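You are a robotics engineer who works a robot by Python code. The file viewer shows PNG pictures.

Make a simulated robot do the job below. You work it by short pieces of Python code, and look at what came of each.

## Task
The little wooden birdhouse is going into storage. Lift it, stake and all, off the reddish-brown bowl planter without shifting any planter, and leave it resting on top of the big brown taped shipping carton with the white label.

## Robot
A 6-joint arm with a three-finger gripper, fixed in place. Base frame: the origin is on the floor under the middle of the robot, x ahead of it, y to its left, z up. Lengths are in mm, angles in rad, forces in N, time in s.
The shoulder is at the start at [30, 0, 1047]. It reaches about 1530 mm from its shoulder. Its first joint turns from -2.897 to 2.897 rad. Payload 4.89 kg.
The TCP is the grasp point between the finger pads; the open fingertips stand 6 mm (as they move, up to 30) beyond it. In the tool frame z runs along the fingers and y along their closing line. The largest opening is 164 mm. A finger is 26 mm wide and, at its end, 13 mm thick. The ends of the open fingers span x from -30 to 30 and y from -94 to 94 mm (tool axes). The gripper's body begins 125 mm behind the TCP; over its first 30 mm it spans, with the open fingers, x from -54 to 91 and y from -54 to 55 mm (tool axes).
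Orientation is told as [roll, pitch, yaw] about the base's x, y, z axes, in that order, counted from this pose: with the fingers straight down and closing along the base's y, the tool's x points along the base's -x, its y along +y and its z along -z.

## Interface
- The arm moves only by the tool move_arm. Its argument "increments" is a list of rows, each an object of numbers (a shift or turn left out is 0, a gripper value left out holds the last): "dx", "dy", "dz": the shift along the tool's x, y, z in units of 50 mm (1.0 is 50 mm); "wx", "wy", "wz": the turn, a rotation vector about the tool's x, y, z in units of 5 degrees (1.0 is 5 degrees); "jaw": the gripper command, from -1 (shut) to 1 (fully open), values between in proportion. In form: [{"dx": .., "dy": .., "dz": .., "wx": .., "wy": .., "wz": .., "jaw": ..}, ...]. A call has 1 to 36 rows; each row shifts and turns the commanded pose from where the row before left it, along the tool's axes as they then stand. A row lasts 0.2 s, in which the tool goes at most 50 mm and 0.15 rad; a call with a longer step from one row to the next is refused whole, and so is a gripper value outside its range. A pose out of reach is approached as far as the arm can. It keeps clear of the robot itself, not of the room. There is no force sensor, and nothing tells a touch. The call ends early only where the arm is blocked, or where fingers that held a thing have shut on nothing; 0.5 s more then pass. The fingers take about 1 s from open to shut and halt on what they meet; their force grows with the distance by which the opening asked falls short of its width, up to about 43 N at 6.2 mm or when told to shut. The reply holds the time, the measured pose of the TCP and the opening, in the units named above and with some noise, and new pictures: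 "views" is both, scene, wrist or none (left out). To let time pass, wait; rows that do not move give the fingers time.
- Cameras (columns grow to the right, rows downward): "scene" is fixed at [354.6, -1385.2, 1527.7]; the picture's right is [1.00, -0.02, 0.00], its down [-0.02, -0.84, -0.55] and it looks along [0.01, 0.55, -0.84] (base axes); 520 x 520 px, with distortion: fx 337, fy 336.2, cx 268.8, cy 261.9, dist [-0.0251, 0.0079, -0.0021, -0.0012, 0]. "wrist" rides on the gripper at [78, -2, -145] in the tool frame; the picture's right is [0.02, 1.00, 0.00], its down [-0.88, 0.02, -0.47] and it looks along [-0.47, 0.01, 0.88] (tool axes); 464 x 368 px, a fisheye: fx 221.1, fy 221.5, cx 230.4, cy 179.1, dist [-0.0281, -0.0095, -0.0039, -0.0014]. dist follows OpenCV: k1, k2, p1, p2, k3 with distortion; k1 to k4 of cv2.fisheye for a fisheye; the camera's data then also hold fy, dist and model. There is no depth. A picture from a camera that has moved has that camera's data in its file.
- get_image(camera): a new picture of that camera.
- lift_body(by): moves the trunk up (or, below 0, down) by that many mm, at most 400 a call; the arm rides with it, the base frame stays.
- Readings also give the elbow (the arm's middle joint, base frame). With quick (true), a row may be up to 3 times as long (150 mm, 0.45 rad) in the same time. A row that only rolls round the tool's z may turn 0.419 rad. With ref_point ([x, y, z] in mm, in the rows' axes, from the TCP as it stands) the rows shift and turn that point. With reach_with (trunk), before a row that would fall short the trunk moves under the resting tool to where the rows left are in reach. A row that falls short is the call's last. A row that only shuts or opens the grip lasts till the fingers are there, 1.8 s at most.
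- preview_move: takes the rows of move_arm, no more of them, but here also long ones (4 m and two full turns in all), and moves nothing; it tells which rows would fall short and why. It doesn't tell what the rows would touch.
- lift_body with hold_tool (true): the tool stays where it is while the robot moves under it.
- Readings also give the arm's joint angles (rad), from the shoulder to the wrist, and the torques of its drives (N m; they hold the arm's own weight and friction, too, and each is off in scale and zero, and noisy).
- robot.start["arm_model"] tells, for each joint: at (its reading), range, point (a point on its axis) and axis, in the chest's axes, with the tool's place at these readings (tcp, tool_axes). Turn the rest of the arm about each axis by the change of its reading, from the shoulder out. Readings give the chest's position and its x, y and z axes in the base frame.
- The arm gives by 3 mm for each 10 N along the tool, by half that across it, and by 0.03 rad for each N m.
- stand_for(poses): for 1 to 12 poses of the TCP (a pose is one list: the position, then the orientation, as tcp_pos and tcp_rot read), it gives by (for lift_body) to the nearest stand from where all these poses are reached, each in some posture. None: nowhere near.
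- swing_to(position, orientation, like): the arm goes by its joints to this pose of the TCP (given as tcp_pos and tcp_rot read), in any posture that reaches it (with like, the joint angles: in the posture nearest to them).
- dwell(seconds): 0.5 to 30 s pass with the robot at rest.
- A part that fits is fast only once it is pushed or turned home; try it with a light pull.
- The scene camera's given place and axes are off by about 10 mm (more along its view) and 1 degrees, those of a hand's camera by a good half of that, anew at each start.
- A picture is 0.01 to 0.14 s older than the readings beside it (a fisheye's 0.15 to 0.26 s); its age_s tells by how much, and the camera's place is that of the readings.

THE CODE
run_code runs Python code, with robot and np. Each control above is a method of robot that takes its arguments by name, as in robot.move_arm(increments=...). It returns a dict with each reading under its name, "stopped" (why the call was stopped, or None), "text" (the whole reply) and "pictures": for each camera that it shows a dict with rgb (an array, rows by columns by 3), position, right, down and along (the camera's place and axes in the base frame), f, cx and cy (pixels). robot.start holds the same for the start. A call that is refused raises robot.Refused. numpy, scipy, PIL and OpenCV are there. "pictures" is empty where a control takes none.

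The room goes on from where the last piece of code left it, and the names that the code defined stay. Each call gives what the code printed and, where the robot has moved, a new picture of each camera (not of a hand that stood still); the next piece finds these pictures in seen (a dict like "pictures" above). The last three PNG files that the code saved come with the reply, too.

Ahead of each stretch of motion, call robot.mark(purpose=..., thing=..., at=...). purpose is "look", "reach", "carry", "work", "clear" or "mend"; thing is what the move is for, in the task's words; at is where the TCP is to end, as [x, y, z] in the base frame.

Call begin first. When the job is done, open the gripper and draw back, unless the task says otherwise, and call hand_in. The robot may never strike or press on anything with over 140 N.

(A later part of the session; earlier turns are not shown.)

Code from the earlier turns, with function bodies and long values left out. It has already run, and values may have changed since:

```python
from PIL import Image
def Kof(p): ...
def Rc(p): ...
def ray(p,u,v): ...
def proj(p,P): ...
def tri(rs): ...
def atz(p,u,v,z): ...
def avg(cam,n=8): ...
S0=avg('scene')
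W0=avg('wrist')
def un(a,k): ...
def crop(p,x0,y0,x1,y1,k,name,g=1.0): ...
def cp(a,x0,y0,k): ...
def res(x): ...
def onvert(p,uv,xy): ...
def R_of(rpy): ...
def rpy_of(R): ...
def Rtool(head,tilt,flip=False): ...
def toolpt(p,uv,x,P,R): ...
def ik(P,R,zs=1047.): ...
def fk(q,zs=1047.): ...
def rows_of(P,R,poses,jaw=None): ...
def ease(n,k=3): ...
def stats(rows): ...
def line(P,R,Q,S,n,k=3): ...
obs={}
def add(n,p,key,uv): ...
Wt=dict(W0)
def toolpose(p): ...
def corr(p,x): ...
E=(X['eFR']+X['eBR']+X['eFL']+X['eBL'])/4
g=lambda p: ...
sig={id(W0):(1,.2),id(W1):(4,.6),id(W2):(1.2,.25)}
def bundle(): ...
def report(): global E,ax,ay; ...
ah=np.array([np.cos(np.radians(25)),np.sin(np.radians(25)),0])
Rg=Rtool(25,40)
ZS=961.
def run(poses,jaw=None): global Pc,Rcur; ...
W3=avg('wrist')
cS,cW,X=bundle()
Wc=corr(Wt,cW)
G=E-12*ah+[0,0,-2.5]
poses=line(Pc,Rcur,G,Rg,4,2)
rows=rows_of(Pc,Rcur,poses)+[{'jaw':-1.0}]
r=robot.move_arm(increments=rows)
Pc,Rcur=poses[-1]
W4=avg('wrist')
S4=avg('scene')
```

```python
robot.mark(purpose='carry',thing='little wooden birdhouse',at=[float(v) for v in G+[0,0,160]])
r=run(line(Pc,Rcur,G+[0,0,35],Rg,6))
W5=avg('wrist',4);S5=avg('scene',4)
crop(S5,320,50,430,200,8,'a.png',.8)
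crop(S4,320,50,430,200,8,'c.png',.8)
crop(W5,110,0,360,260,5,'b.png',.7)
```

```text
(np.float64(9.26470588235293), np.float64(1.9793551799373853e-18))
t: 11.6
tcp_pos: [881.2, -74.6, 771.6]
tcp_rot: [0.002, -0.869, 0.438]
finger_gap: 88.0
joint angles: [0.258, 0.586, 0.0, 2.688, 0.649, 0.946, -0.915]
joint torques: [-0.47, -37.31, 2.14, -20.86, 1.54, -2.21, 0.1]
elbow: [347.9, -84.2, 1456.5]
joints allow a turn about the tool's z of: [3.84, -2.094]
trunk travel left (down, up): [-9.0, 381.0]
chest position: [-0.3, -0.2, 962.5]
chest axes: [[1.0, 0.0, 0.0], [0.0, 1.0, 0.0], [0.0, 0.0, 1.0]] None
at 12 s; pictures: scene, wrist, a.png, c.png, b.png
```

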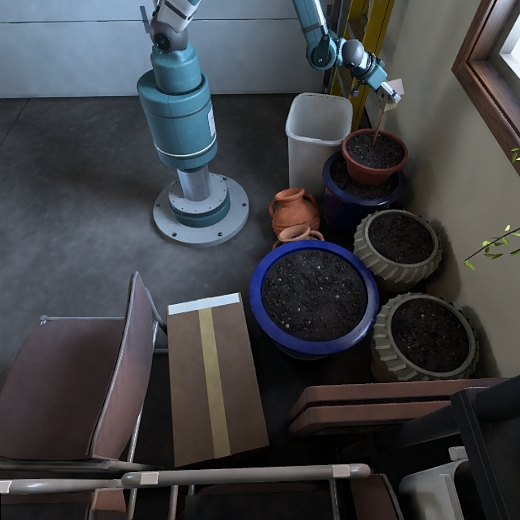

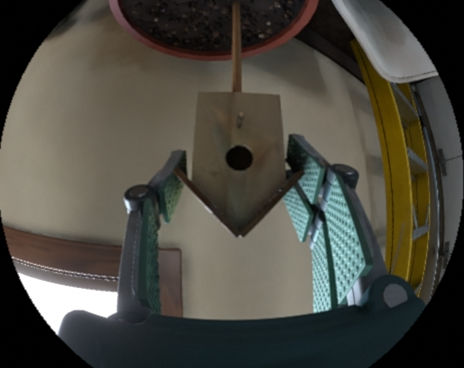

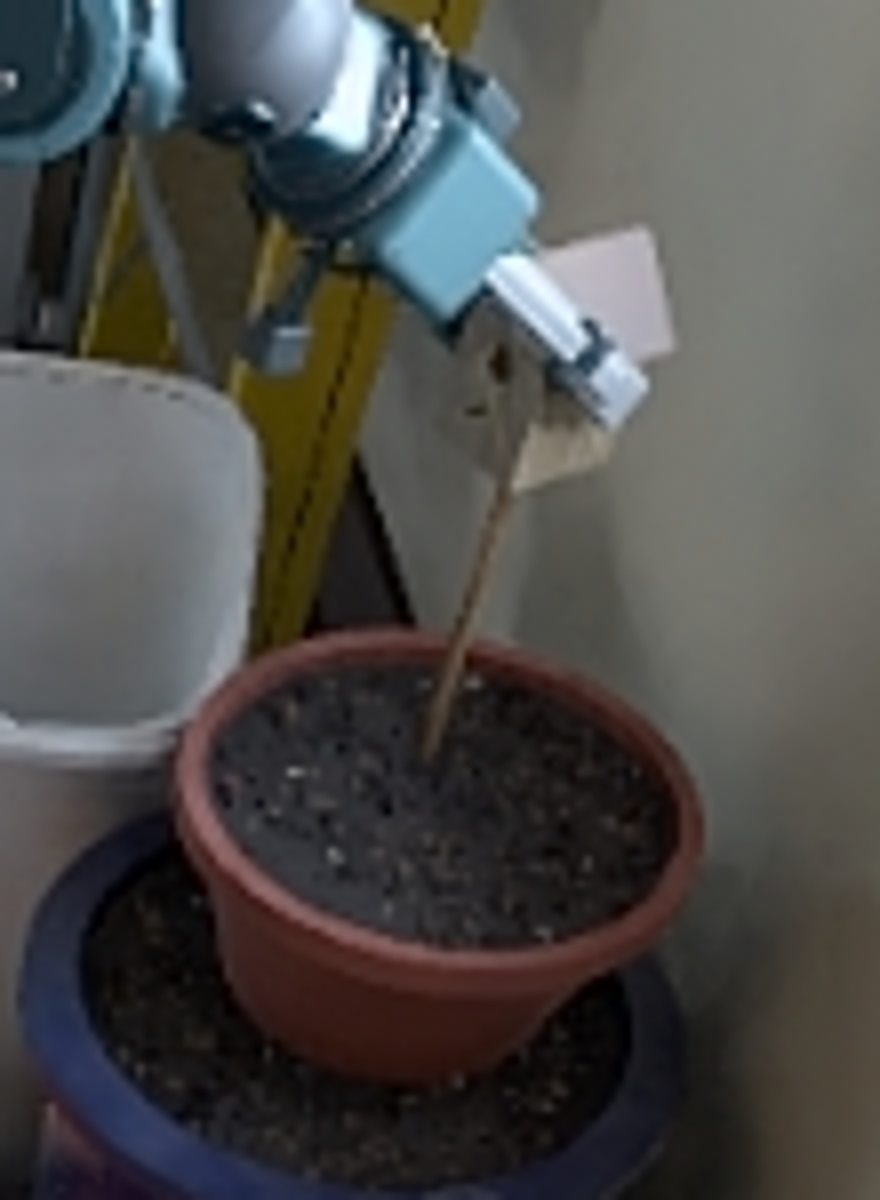

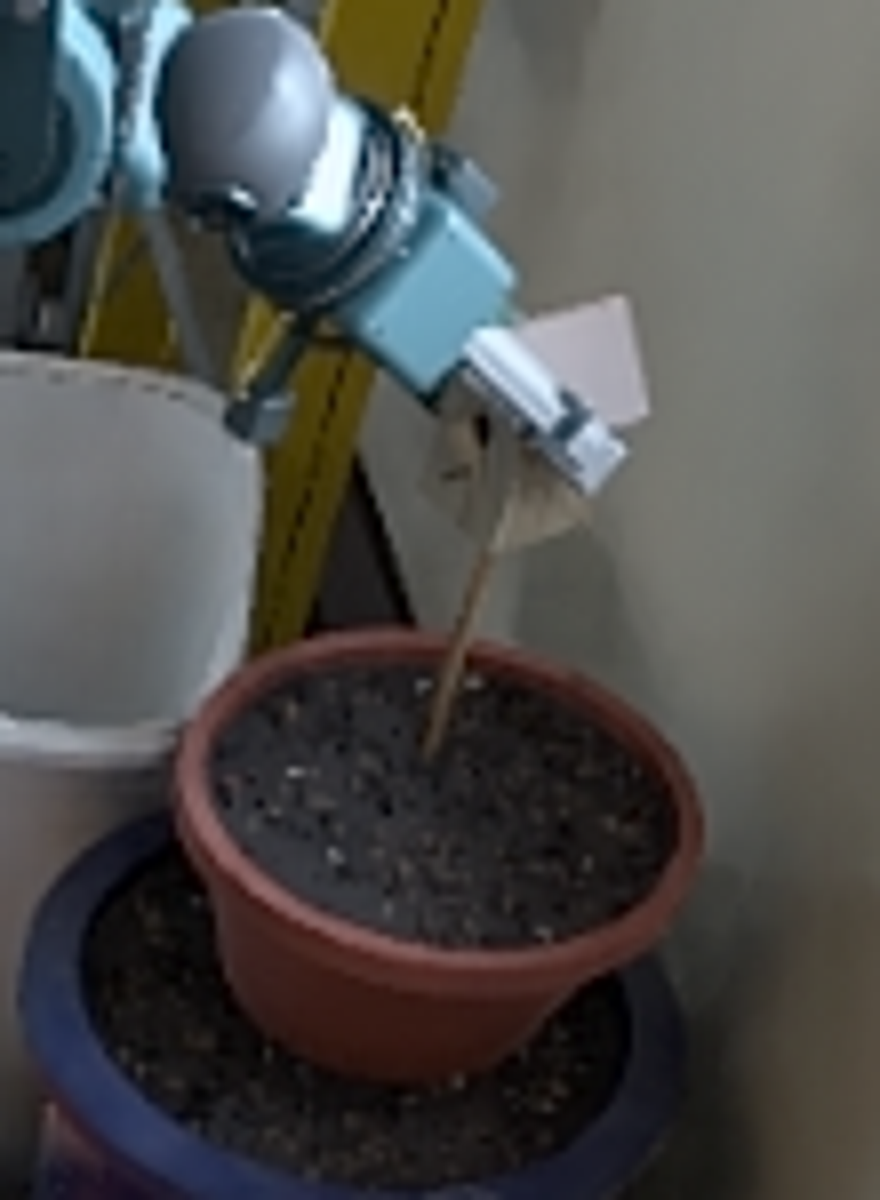

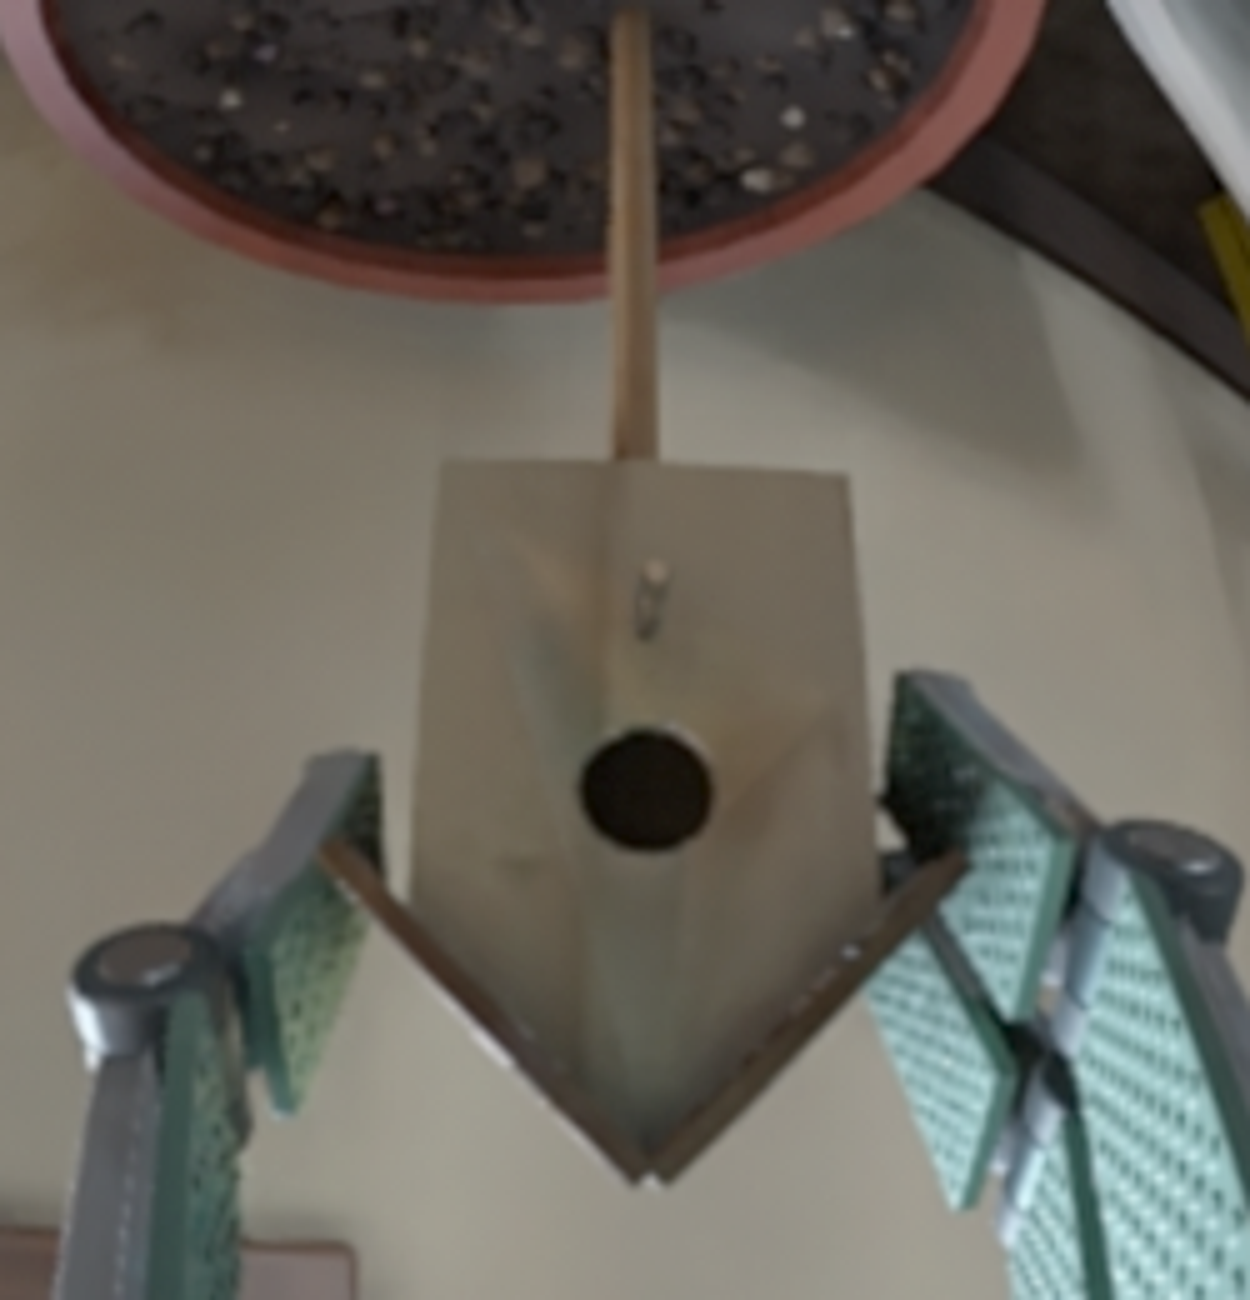

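```python
robot.mark(purpose='carry',thing='little wooden birdhouse',at=[float(v) for v in G+[0,0,175]])
r=run(line(Pc,Rcur,G+[0,0,175],Rg,10))
W6=avg('wrist',4);S6=avg('scene',8)
crop(S6,330,20,440,190,8,'a.png',.7)
```

```text
(np.float64(18.918918918918962), np.float64(5.05240811695731e-19))
t: 13.9
tcp_pos: [880.0, -75.4, 911.2]
tcp_rot: [0.002, -0.869, 0.438]
finger_gap: 88.0
joint angles: [0.26, 0.361, 0.0, 2.429, 0.651, 0.946, -0.915]
joint torques: [-0.54, -32.32, 2.28, -26.1, 1.74, -2.1, 0.03]
elbow: [233.3, -54.9, 1520.0]
joints allow a turn about the tool's z of: [3.84, -2.094]
trunk travel left (down, up): [-9.0, 381.0]
chest position: [-0.4, -0.2, 962.5]
chest axes: [[1.0, 0.0, 0.0001], [0.0, 1.0, 0.0], [-0.0001, 0.0, 1.0]] None
at 14 s; pictures: scene, wrist, a.png
```

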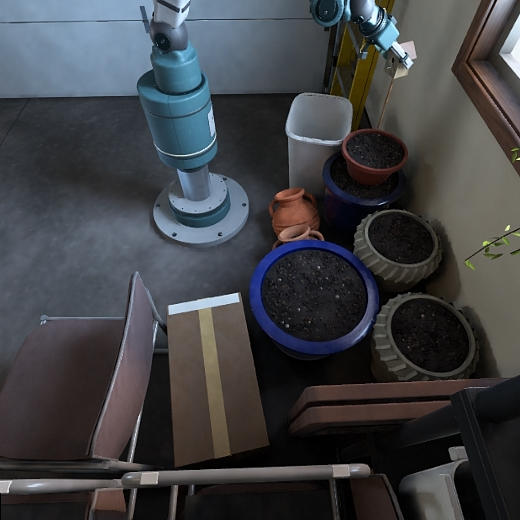

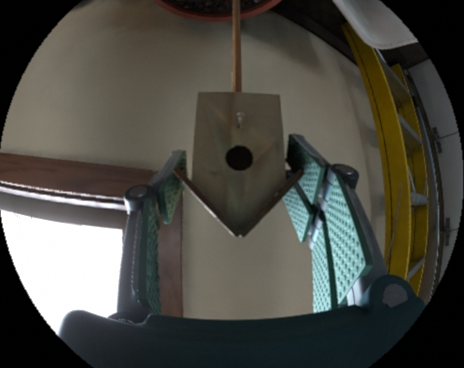

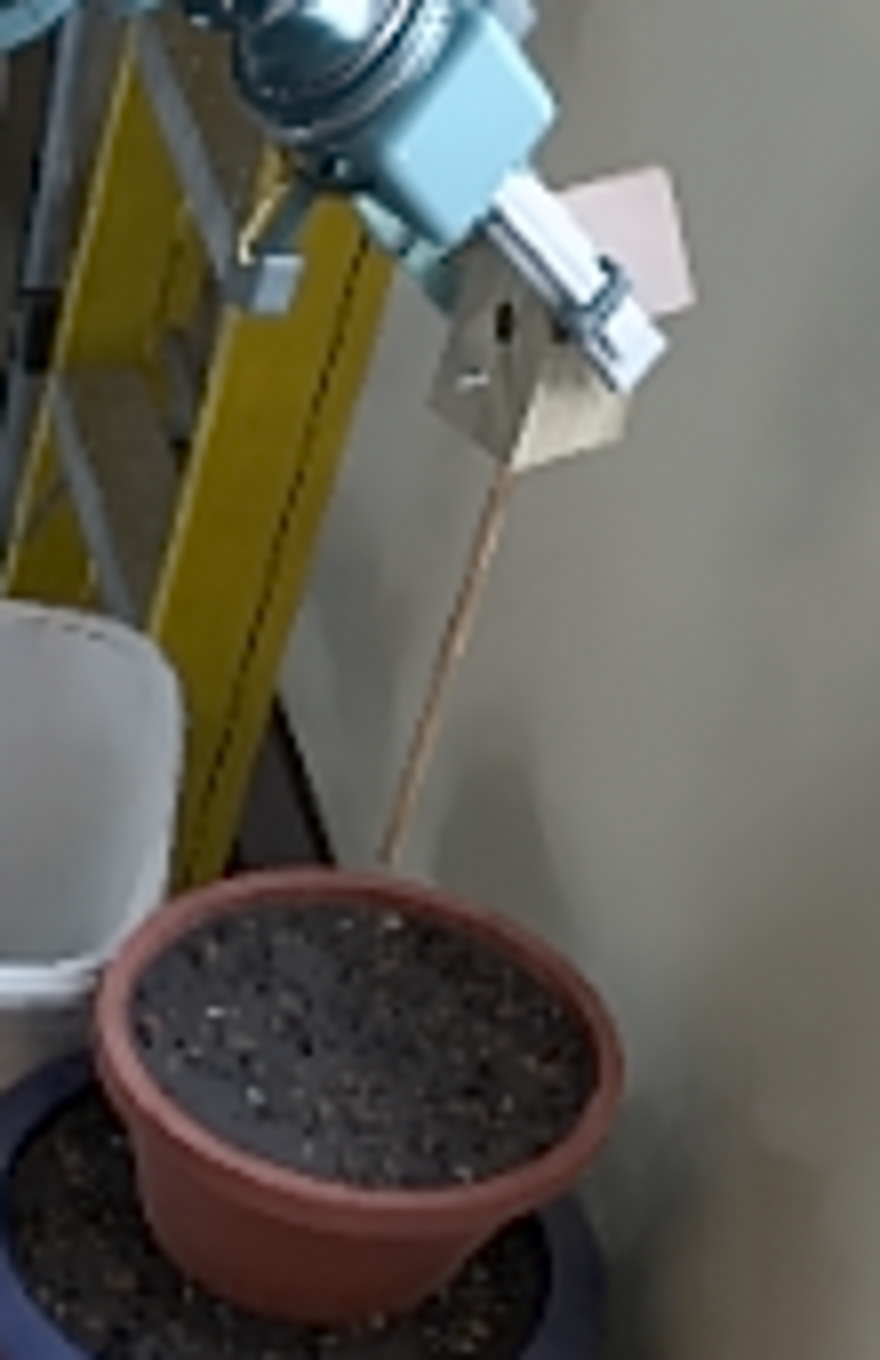

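```python
Sc=corr(S0,cS);W0c=corr(W0,cW)
print('tip',onvert(Sc,cp((385,868),330,20,8),X['base'][:2]))
im=np.hstack([S5['rgb'][110:150,360:400],S6['rgb'][110:150,360:400]])
Image.fromarray((255*(im/255.)**.7).astype(np.uint8)).resize((1280,640),Image.BICUBIC).save('a.png')
crop(S6,0,230,330,520,4,'b.png',.6)
crop(W0,0,0,240,230,5,'c.png',.6)
for z in (600,700,800,900,1000,1100):
    print(z,'chair',atz(Sc,137,272,z),atz(Sc,90,456,z),'branch',atz(Sc,464,262,z),atz(Sc,511,155,z),'table',atz(Sc,306,387,z))
```

```text
tip [894.188 -68.837 594.17 ]
600 chair [ -52.836 -814.369  600.   ] [  -74.295 -1336.822   600.   ] branch [1030.13  -805.267  600.   ] [1429.93  -269.158  600.   ] table [  461.63  -1189.584   600.   ]
700 chair [  -9.952 -876.583  700.   ] [  -29.112 -1343.049   700.   ] branch [ 956.96  -868.457  700.   ] [1313.916 -389.799  700.   ] table [  449.382 -1211.59    700.   ]
800 chair [  32.931 -938.798  800.   ] [   16.071 -1349.276   800.   ] branch [ 883.789 -931.647  800.   ] [1197.901 -510.441  800.   ] table [  437.133 -1233.595   800.   ]
900 chair [   75.814 -1001.013   900.   ] [   61.254 -1355.503   900.   ] branch [ 810.618 -994.837  900.   ] [1081.887 -631.082  900.   ] table [  424.885 -1255.601   900.   ]
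1000 chair [  118.697 -1063.228  1000.   ] [  106.437 -1361.73   1000.   ] branch [  737.448 -1058.027  1000.   ] [ 965.872 -751.723 1000.   ] table [  412.636 -1277.606  1000.   ]
1100 chair [  161.581 -1125.443  1100.   ] [  151.62  -1367.957  1100.   ] branch [  664.277 -1121.218  1100.   ] [ 849.858 -872.364 1100.   ] table [  400.388 -1299.612  1100.   ]
at 14 s; pictures: a.png, b.png, c.png
```

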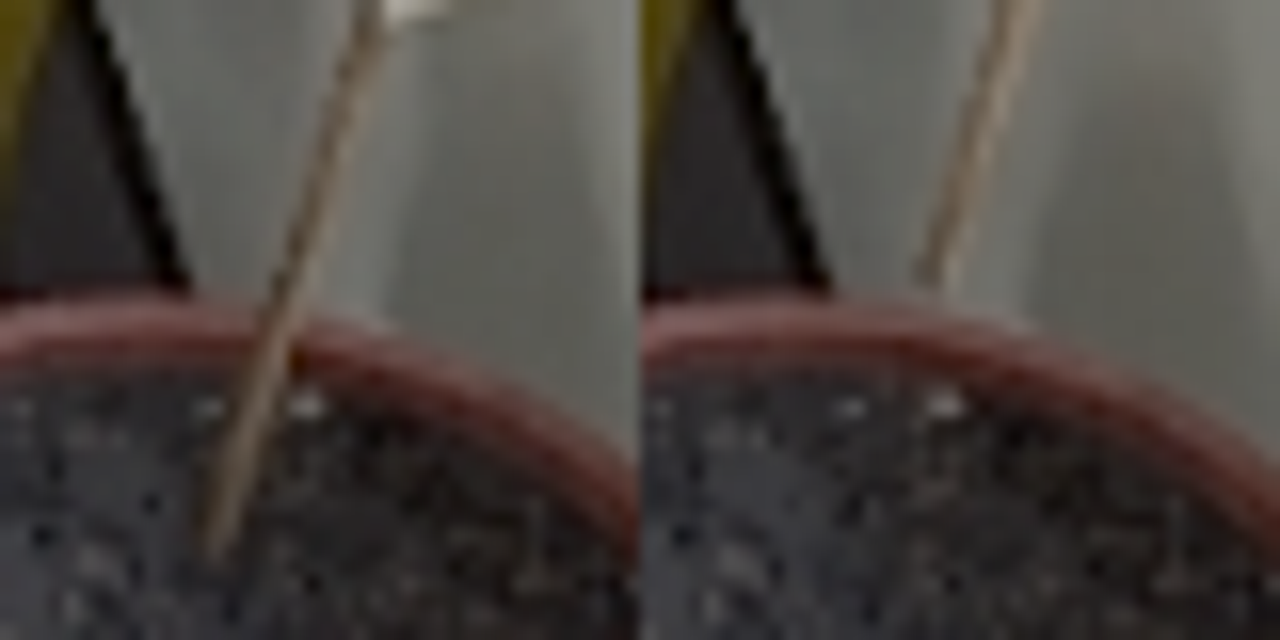

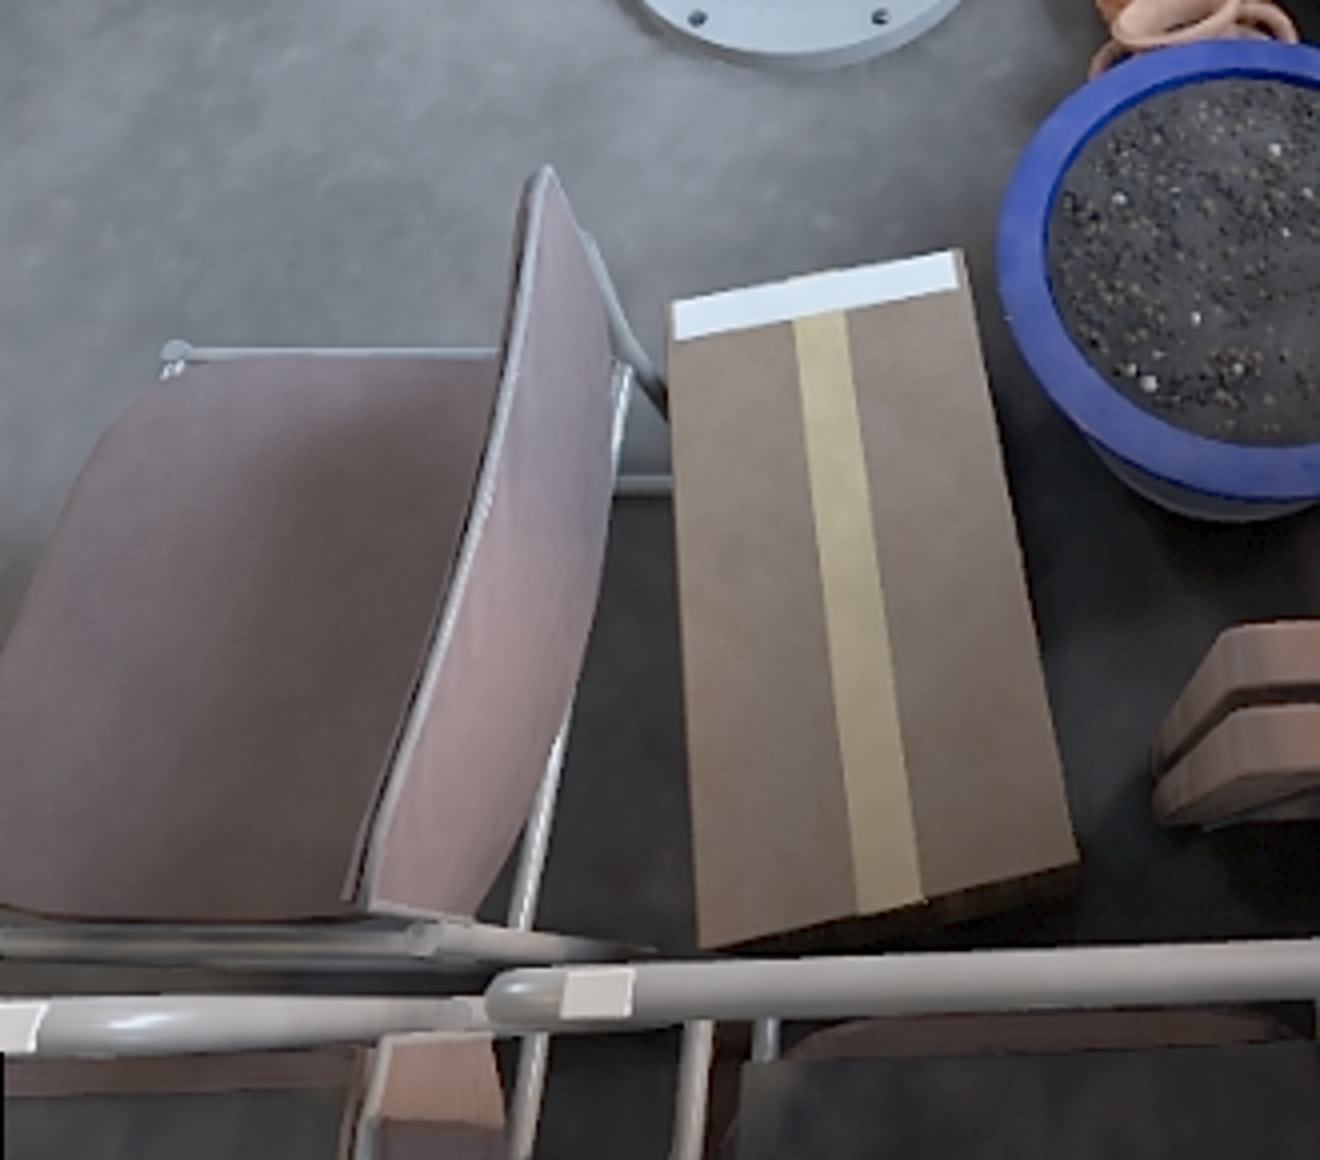

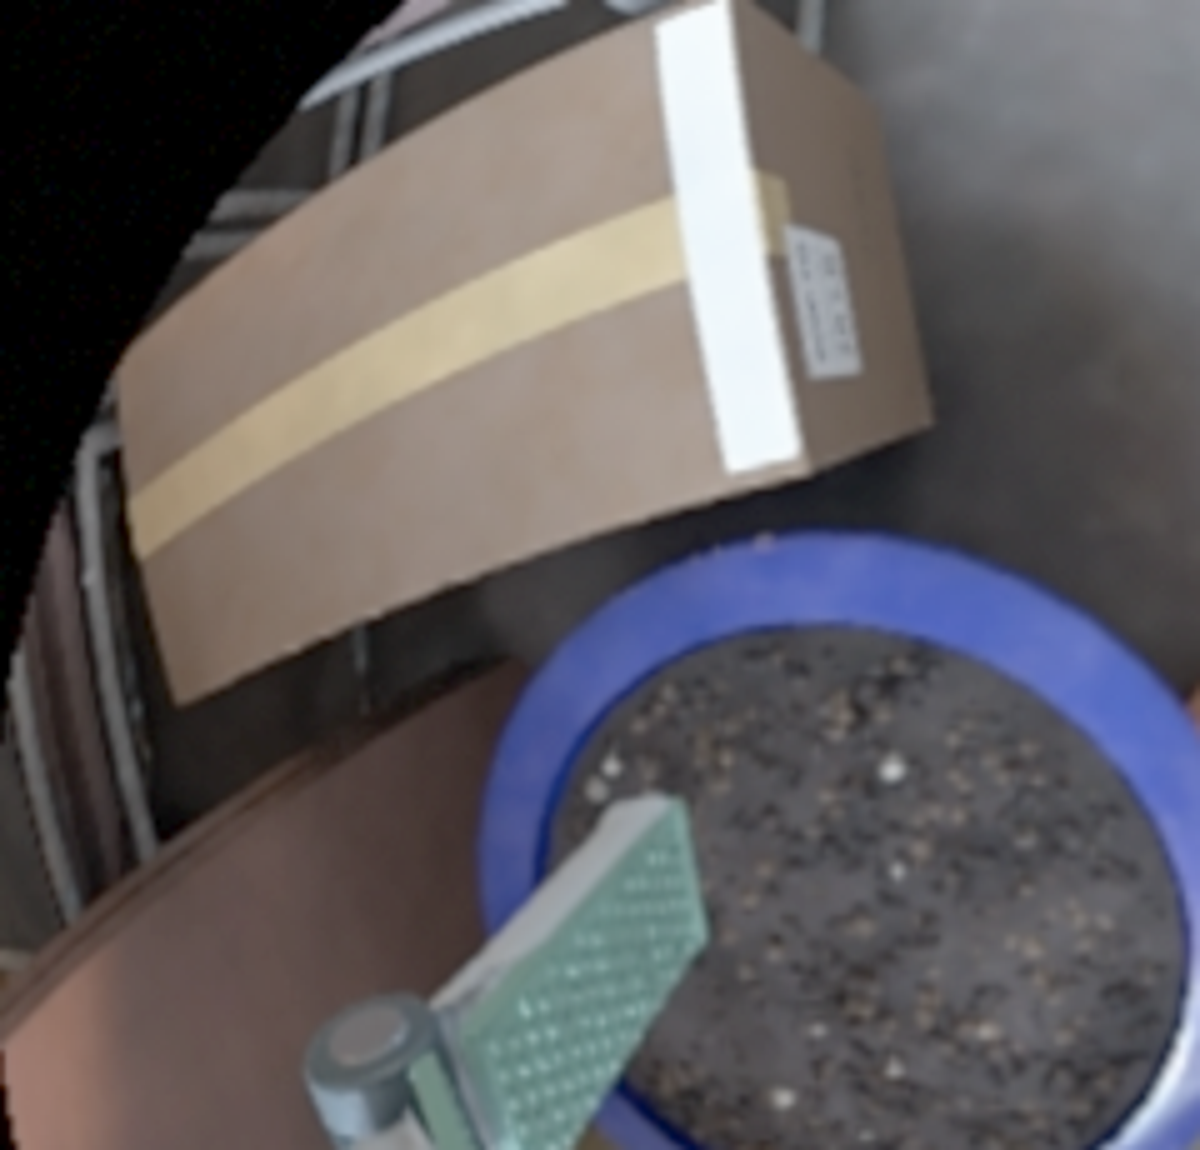

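```python
tip_t=Rg.T@(12*ah+[0,0,-315])
Rp=Rtool(-88,56,True);Q=np.array([178.,-945,406])
print(ik(Q,Rp,ZS),Q+Rp@tip_t)
Rp=Rtool(-89,56,True);print(ik(Q,Rp,ZS),Q+Rp@tip_t)
H=Q+[0,0,45]
qa=ik(Pc,Rcur,ZS);qd=ik(H,Rp,ZS)
qb=qa.copy();qb[0]+=.6;qb[4:]=qa[4:]+(qd[4:]-qa[4:])*.4;qb[1]-=.03
qc=ik([195,-800,720],Rtool(-87,58,True),ZS)
print(qa,qb,qc,qd)
bez=lambda u:(1-u)**3*qa+3*u*(1-u)**2*qb+3*u*u*(1-u)*qc+u**3*qd
us=np.linspace(0,1,400);PP=np.array([fk(bez(u),ZS)[0] for u in us]);sl=np.r_[0,np.cumsum(np.linalg.norm(np.diff(PP,axis=0),axis=1))];print(sl[-1])
uu=np.interp(ease(36,5)*sl[-1],sl,us)
poses=[fk(bez(u),ZS) for u in uu]
def dbox(P,lo,hi): return np.linalg.norm(np.maximum(0,np.maximum(np.array(lo)-P,P-np.array(hi))),axis=1).min()
bo,bd=ray(Sc,464,262)
for (p_,r_),u in zip(poses,uu):
    pts=np.array([p_+r_@tip_t*k for k in np.linspace(0,1,8)]+[p_-r_[:,2]*k for k in (100,200,297)])
    print(p_.round(),(p_+r_@tip_t).round(),'table %d chair %d branch %d'%(dbox(pts,[400,-1400,0],[1300,-1130,950]),dbox(pts,[-500,-1400,0],[50,-900,850]),np.linalg.norm(np.cross(pts-bo,bd),axis=1).min()),bez(u)[[1,3,6]])
rows=rows_of(Pc,Rcur,poses);print(stats(rows),robot.preview_move(increments=rows)['text'])
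```

```text
[ 1.39   1.191  0.     2.88  -0.098  0.985 -2.966] [  188.889 -1256.83    361.139]
[ 1.387  1.191  0.     2.88  -0.111  0.987 -2.941] [  183.446 -1256.973   361.139]
[ 0.26   0.362  0.     2.43   0.652  0.942 -0.915] [ 0.86   0.332  0.     2.43   0.347  0.96  -1.726] [ 1.332  0.565  0.     2.679 -0.116  1.023 -2.922] [ 1.387  1.117  0.     2.846 -0.111  0.987 -2.941]
1307.4328815263673
[881. -81. 910.] [892. -79. 595.] table 966 chair 988 branch 691 [ 0.362  2.43  -0.923]
[878. -95. 909.] [891. -99. 594.] table 957 chair 979 branch 673 [ 0.361  2.43  -0.944]
[ 874. -117.  907.] [ 889. -132.  592.] table 942 chair 965 branch 645 [ 0.36   2.43  -0.977]
[ 868. -147.  904.] [ 884. -178.  591.] table 922 chair 946 branch 607 [ 0.36   2.431 -1.022]
[ 859. -185.  900.] [ 876. -235.  589.] table 894 chair 921 branch 560 [ 0.36   2.433 -1.082]
[ 847. -225.  895.] [ 865. -296.  589.] table 834 chair 894 branch 513 [ 0.361  2.436 -1.146]
[ 833. -264.  890.] [ 850. -356.  589.] table 774 chair 867 branch 469 [ 0.363  2.439 -1.213]
[ 818. -302.  885.] [ 834. -414.  591.] table 715 chair 841 branch 429 [ 0.366  2.444 -1.28 ]
[ 801. -340.  879.] [ 814. -472.  593.] table 657 chair 814 branch 394 [ 0.37   2.449 -1.349]
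[ 783. -376.  872.] [ 793. -528.  596.] table 601 chair 786 branch 364 [ 0.375  2.455 -1.419]
[ 763. -412.  865.] [ 769. -583.  600.] table 547 chair 759 branch 340 [ 0.381  2.462 -1.49 ]
[ 742. -447.  857.] [ 744. -635.  604.] table 494 chair 732 branch 323 [ 0.389  2.47  -1.562]
[ 719. -481.  850.] [ 717. -686.  610.] table 444 chair 700 branch 314 [ 0.398  2.479 -1.634]
[ 695. -514.  841.] [ 689. -734.  615.] table 396 chair 660 branch 311 [ 0.408  2.488 -1.708]
[ 670. -546.  832.] [ 660. -779.  621.] table 350 chair 621 branch 314 [ 0.42   2.499 -1.783]
[ 644. -577.  823.] [ 630. -823.  626.] table 307 chair 585 branch 322 [ 0.433  2.51  -1.858]
[ 616. -607.  813.] [ 600. -864.  631.] table 266 chair 550 branch 332 [ 0.448  2.522 -1.933]
[ 588. -635.  802.] [ 569. -902.  636.] table 227 chair 518 branch 345 [ 0.464  2.534 -2.009]
[ 559. -663.  791.] [ 538. -939.  640.] table 191 chair 487 branch 361 [ 0.482  2.548 -2.085]
[ 529. -689.  779.] [ 507. -973.  643.] table 157 chair 457 branch 379 [ 0.503  2.562 -2.161]
[ 499. -715.  767.] [  476. -1004.   644.] table 125 chair 426 branch 399 [ 0.525  2.578 -2.237]
[ 468. -739.  753.] [  446. -1034.   643.] table 96 chair 396 branch 421 [ 0.55   2.594 -2.313]
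[ 436. -762.  738.] [  416. -1061.   640.] table 68 chair 366 branch 446 [ 0.578  2.611 -2.388]
[ 405. -784.  722.] [  387. -1087.   635.] table 44 chair 337 branch 472 [ 0.608  2.63  -2.462]
[ 374. -806.  705.] [  359. -1111.   627.] table 45 chair 308 branch 500 [ 0.642  2.649 -2.535]
[ 343. -826.  686.] [  331. -1133.   616.] table 68 chair 281 branch 530 [ 0.679  2.669 -2.605]
[ 312. -845.  665.] [  305. -1154.   601.] table 95 chair 254 branch 561 [ 0.721  2.69  -2.673]
[ 283. -864.  641.] [  279. -1173.   583.] table 120 chair 229 branch 591 [ 0.767  2.713 -2.736]
[ 256. -881.  615.] [  256. -1192.   561.] table 144 chair 205 branch 614 [ 0.818  2.736 -2.795]
[ 232. -897.  585.] [  234. -1208.   534.] table 165 chair 181 branch 634 [ 0.873  2.76  -2.846]
[ 211. -913.  553.] [  216. -1224.   504.] table 184 chair 160 branch 652 [ 0.934  2.784 -2.887]
[ 195. -925.  519.] [  201. -1237.   472.] table 198 chair 145 branch 666 [ 0.996  2.806 -2.917]
[ 186. -934.  491.] [  192. -1246.   445.] table 207 chair 135 branch 678 [ 1.046  2.823 -2.932]
[ 181. -940.  470.] [  187. -1252.   425.] table 213 chair 130 branch 687 [ 1.084  2.835 -2.939]
[ 179. -944.  457.] [  184. -1256.   412.] table 215 chair 128 branch 692 [ 1.107  2.843 -2.941]
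[ 178. -945.  451.] [  183. -1257.   406.] table 216 chair 127 branch 695 [ 1.117  2.846 -2.941]
(np.float64(41.63623757861436), np.float64(0.076016561591259)) every row is in reach
at 14 s; pictures: scene, wrist
```

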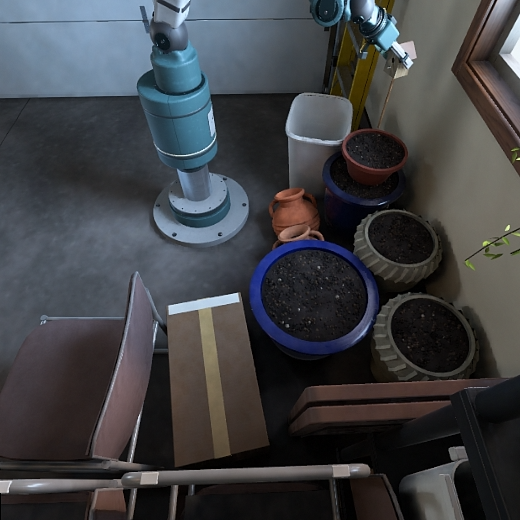

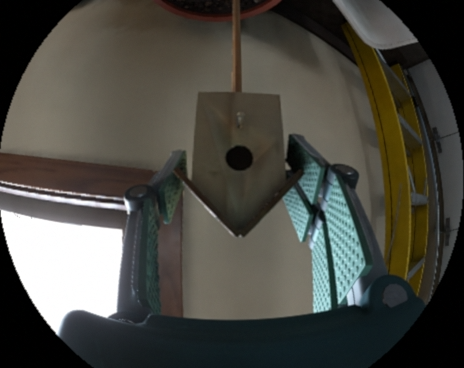

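```python
Rp=Rtool(-90,56,True);Q=np.array([178.,-950,406]);H=Q+[0,0,45]
qd=ik(H,Rp,ZS);qb[1]-=.03;qc=ik([185,-735,740],Rtool(-87,60,True),ZS)
PP=np.array([fk(bez(u),ZS)[0] for u in us]);sl=np.r_[0,np.cumsum(np.linalg.norm(np.diff(PP,axis=0),axis=1))]
uu=np.interp(ease(36,5)*sl[-1],sl,us);poses=[fk(bez(u),ZS) for u in uu]
pts=np.array([x for p_,r_ in poses for x in [p_+r_@tip_t*k for k in np.linspace(0,1,8)]+[p_-r_[:,2]*k for k in (100,200,297)]])
c=(dbox(pts,[400,-1400,0],[1300,-1130,950]),dbox(pts,[-500,-1400,0],[50,-900,850]),dbox(pts,[600,-1100,0],[1300,300,530]),dbox(pts,[290,-1060,0],[850,-500,400]))
print(c,max(bez(u)[3] for u in uu),min(bez(u)[6] for u in uu))
assert min(c)>55
robot.mark(purpose='carry',thing='little wooden birdhouse',at=[float(v) for v in Q])
r=run(poses)
```

```text
(np.float64(71.75754563129895), np.float64(127.99999999999997), np.float64(60.47449460064627), np.float64(118.32968638877831)) 2.8368857587839296 -2.9176834391331528
(np.float64(41.519264416978366), np.float64(0.07779169237558704))
t: 21.4
tcp_pos: [177.4, -950.4, 450.2]
tcp_rot: [0.0, 0.59, 1.571]
finger_gap: 88.0
joint angles: [1.384, 1.122, 0.0, 2.836, -0.126, 0.991, -2.916]
joint torques: [-0.47, -52.03, 2.27, -17.04, -0.3, -2.51, 0.04]
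elbow: [128.8, -526.5, 1218.9]
joints allow a turn about the tool's z of: [5.934, 0.0]
trunk travel left (down, up): [-9.0, 381.0]
chest position: [-0.3, -0.3, 962.5]
chest axes: [[1.0, 0.0, 0.0], [0.0, 1.0, 0.0001], [0.0, -0.0001, 1.0]] None
at 21 s; pictures: scene, wrist
```

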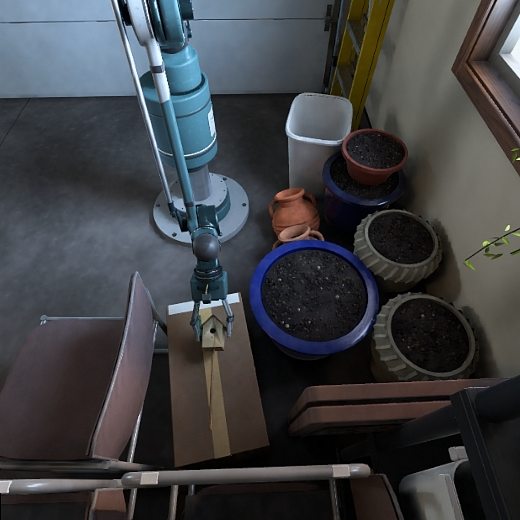

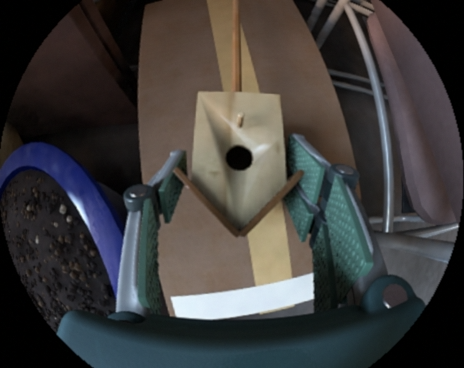

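```python
W7=avg('wrist');S7=avg('scene')
crop(W7,0,0,464,368,3,'a.png',.8)
crop(S7,130,230,290,490,5,'b.png',.7)
```

```text
at 21 s; pictures: a.png, b.png
```

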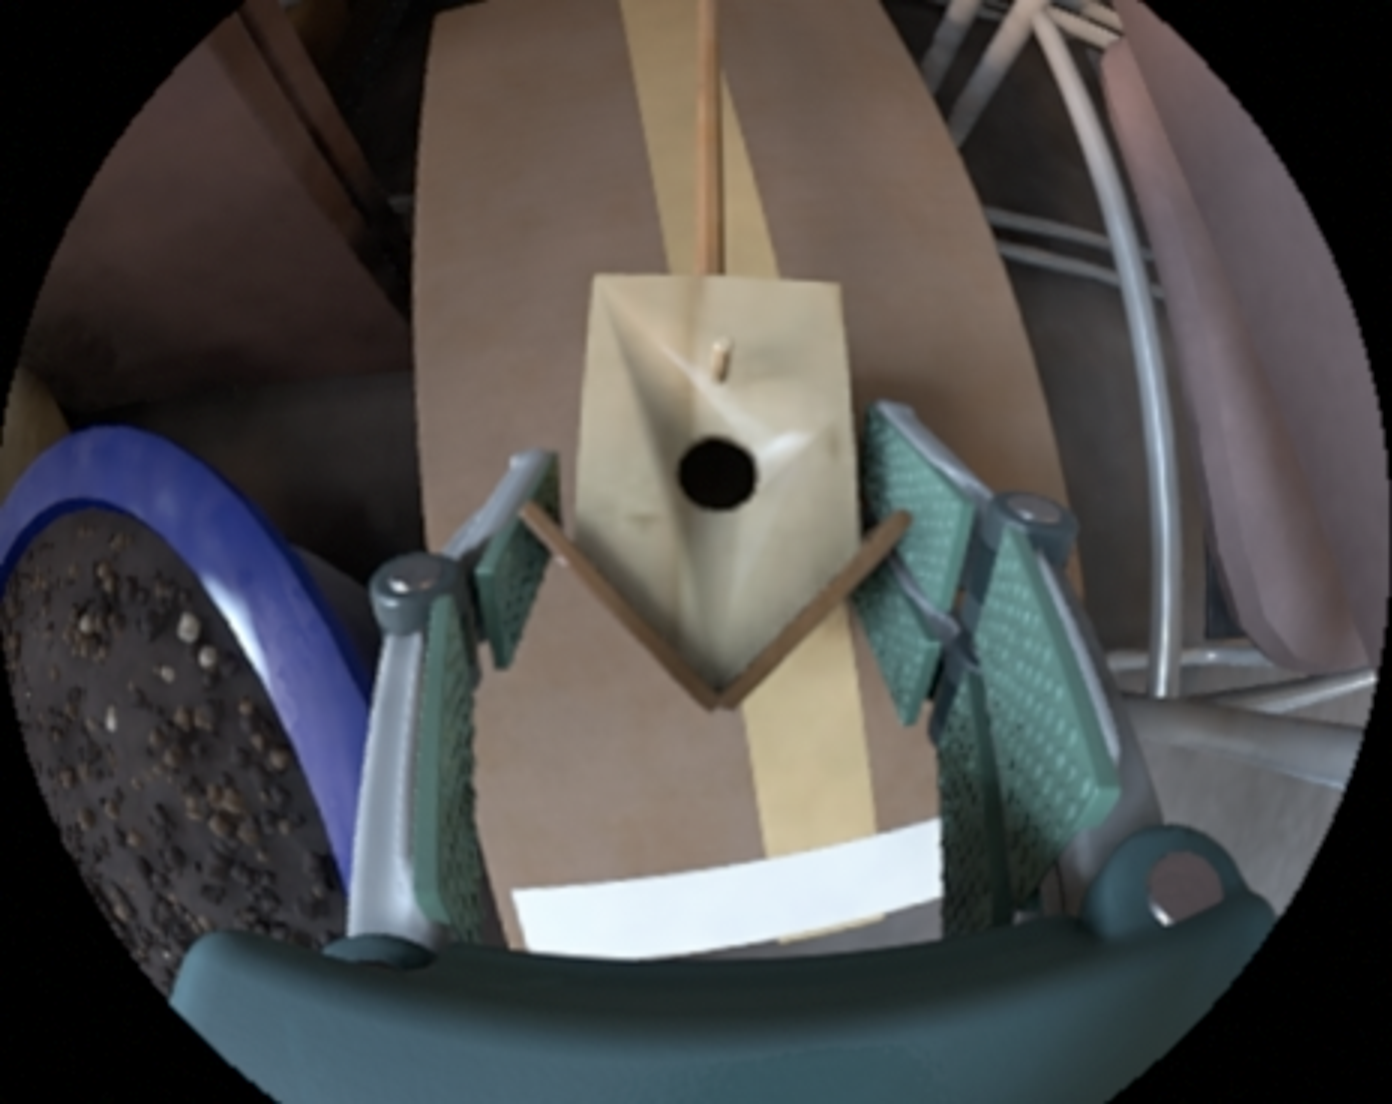

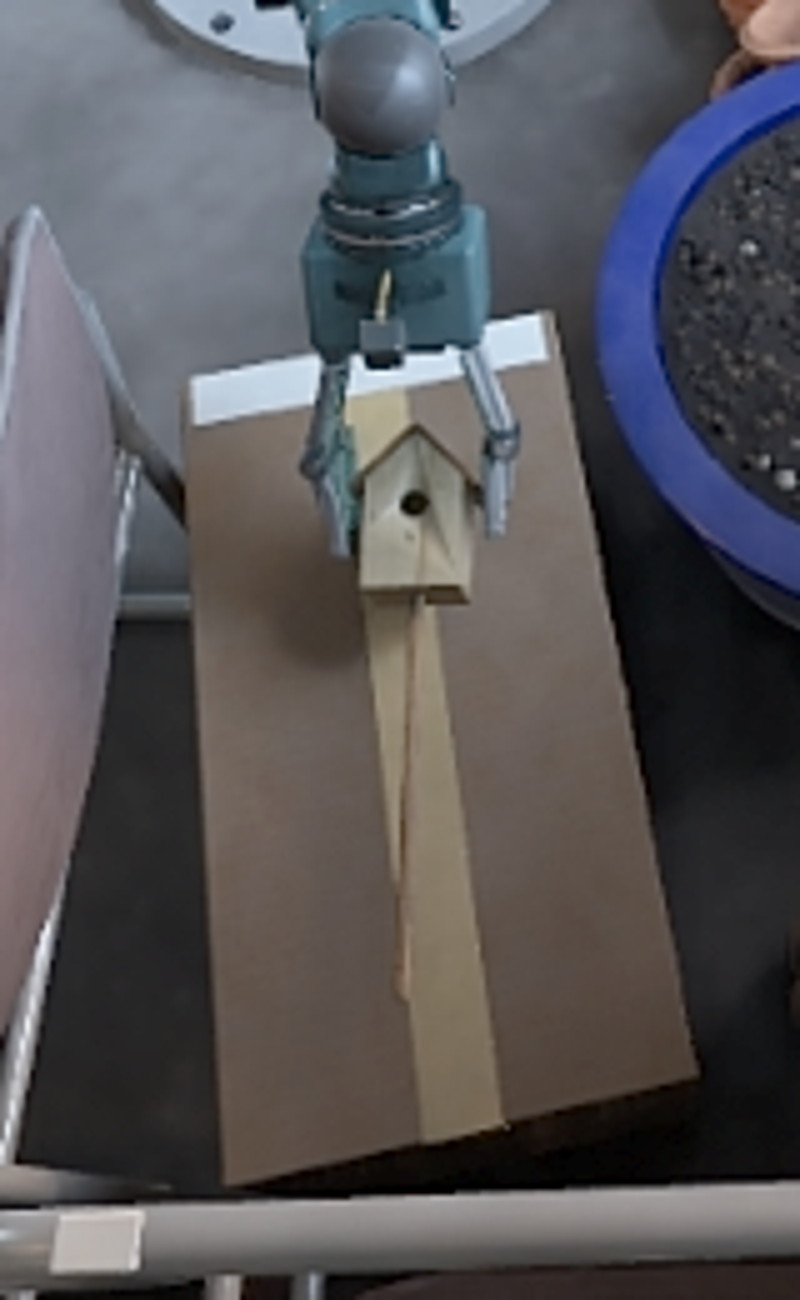

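```python
add('c_SE',W7,'W',un((436,14),3));add('label SE',W7,'W',un((512,890),3))
obs['c_NE'].append(('W',W7,un((510,955),3)))
add('peb3',W7,'W',un((188,628),3))
for n,a,b,c in [('tlE',(766,858),(847,312),(688,279)),('tlW',(877,835),(794,321),(672,196))]:
    add(n,W7,'W',un(a,3));add(n,S0,'S',cp(b,0,230,4));add(n,W0,'W',cp(c,0,0,5))
for n,a,b in [('h_hole',(717,474),(414,502)),('h_bFR',(594,275),(462,585)),('h_bFL',(840,284),(360,589)),('h_ridge',(718,710),(417,424))]:
    add(n,W7,'W',un(a,3));add(n,S7,'S',cp(b,130,230,5))
Xg={k:v.copy() for k,v in X.items()}
sig[id(W7)]=(1.2,.25)
cS,cW,X=bundle();report()
for n in ['hole','bFR','bFL','ridgeF','ridgeB','eBR','eBL']: print(n,H+Rp@Rg.T@(X[n]-G))
```

```text
[[-8.871  4.463 -8.032  0.094  0.657  0.268]
 [-5.722  0.365 -5.226  0.021  0.146 -0.004]
 [ 0.108  0.581 -0.537 -0.205 -0.016 -0.042]
 [-1.839 -0.396 -2.612  0.629 -0.262 -0.153]
 [ 0.466 -0.317  0.089  0.04   0.107  0.049]
 [ 0.054  0.029 -0.362  0.065  0.027  0.001]
 [-0.699  0.267  0.625  0.034  0.046  0.024]] [255.499  43.596 149.226 155.86 ] 0.5129537070974801 [-0.191  0.679  1.038  0.387  1.515 -0.687 -1.047 -0.771  0.062  0.308
 -0.091 -0.067 -0.176 -0.003 -0.409 -0.222 -0.002 -0.117 -0.414 -0.202
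 -0.081  0.19   0.14   0.293  0.026 -0.019  0.157  0.059 -0.394 -0.215
 -0.075 -0.096 -0.304 -0.41  -0.074  0.643  0.203 -0.674  0.296  0.195
 -0.512 -0.457 -0.072 -0.604]
base [895.351 -70.272 505.766]
ridgeF [853.384 -87.799 778.552]
ridgeB [926.627 -54.172 779.373]
eFR [ 876.182 -126.449  737.237]
eBR [943.397 -94.654 739.52 ]
eFL [836.902 -47.996 737.712]
bFR [ 876.443 -114.009  671.613]
hole [861.625 -84.534 726.471]
eBL [908.897 -14.074 736.73 ]
bFL [847.301 -56.158 672.909]
p1 [902.509 -11.02  515.109]
p2 [937.236  -1.764 510.667]
c_NE [ 263.918 -766.297  350.681]
c_SE [  357.834 -1301.581   355.067]
c_SW [   76.982 -1353.047   361.236]
tapeS_E [  241.519 -1325.028   358.377]
tapeS_W [  192.835 -1334.266   361.22 ]
label SE [ 258.974 -807.37   358.628]
label SW [  -6.484 -853.461  359.69 ]
peb3 [ 435.074 -909.014  354.408]
urn [ 511.167 -381.516  237.029]
bolt [ 126.79  -239.492   63.062]
bolt2 [-126.492 -228.604   53.814]
tlE [ 151.635 -827.699  358.454]
tlW [ 104.569 -836.399  360.452]
h_hole [ 179.896 -963.482  466.229]
h_bFR [  213.041 -1019.513   459.58 ]
h_bFL [  146.06  -1019.784   458.558]
h_ridge [ 179.166 -909.528  472.242]
[891.345 -70.793 737.8  ] [69.605 32.858  0.65 ] [-36.89   79.516  -1.157] 76.97357552810539 87.66451095263336 25.2703043771387 24.888161767195793 [890.005 -70.986 778.963]
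hole [ 178.074 -960.888  471.77 ]
bFR [  211.049 -1015.345   465.068]
bFL [  146.302 -1014.261   467.156]
ridgeF [ 177.549 -910.017  486.015]
ridgeB [ 178.027 -900.777  405.95 ]
eBR [ 221.803 -940.612  403.682]
eBL [ 134.193 -943.095  400.62 ]
at 21 s; pictures: none, as the robot has not moved
```

```python
Q=np.array([178.,-950,407])
robot.mark(purpose='carry',thing='little wooden birdhouse',at=[float(v) for v in Q])
r=run([(H+(Q-H)*u,Rp) for u in (.15,.42,.66,.82,.92,.97,1.)])
W8=avg('wrist');S8=avg('scene')
crop(W8,0,0,464,368,3,'a.png',.8)
crop(S8,130,230,290,490,5,'b.png',.7)
```

```text
(np.float64(11.879999999999995), np.float64(4.224736565310564e-16))
t: 22.9
tcp_pos: [179.8, -949.0, 410.8]
tcp_rot: [0.007, 0.591, 1.573]
finger_gap: 88.0
joint angles: [1.381, 1.187, 0.0, 2.866, -0.131, 0.995, -2.913]
joint torques: [-0.21, -48.29, 2.05, -15.43, -0.06, -1.13, 0.18]
elbow: [132.5, -542.0, 1184.5]
joints allow a turn about the tool's z of: [5.934, 0.0]
trunk travel left (down, up): [-9.0, 381.0]
chest position: [-0.3, -0.0, 962.6]
chest axes: [[1.0, 0.0, 0.0], [0.0, 1.0, -0.0003], [0.0, 0.0003, 1.0]] None
at 23 s; pictures: scene, wrist, a.png, b.png
```

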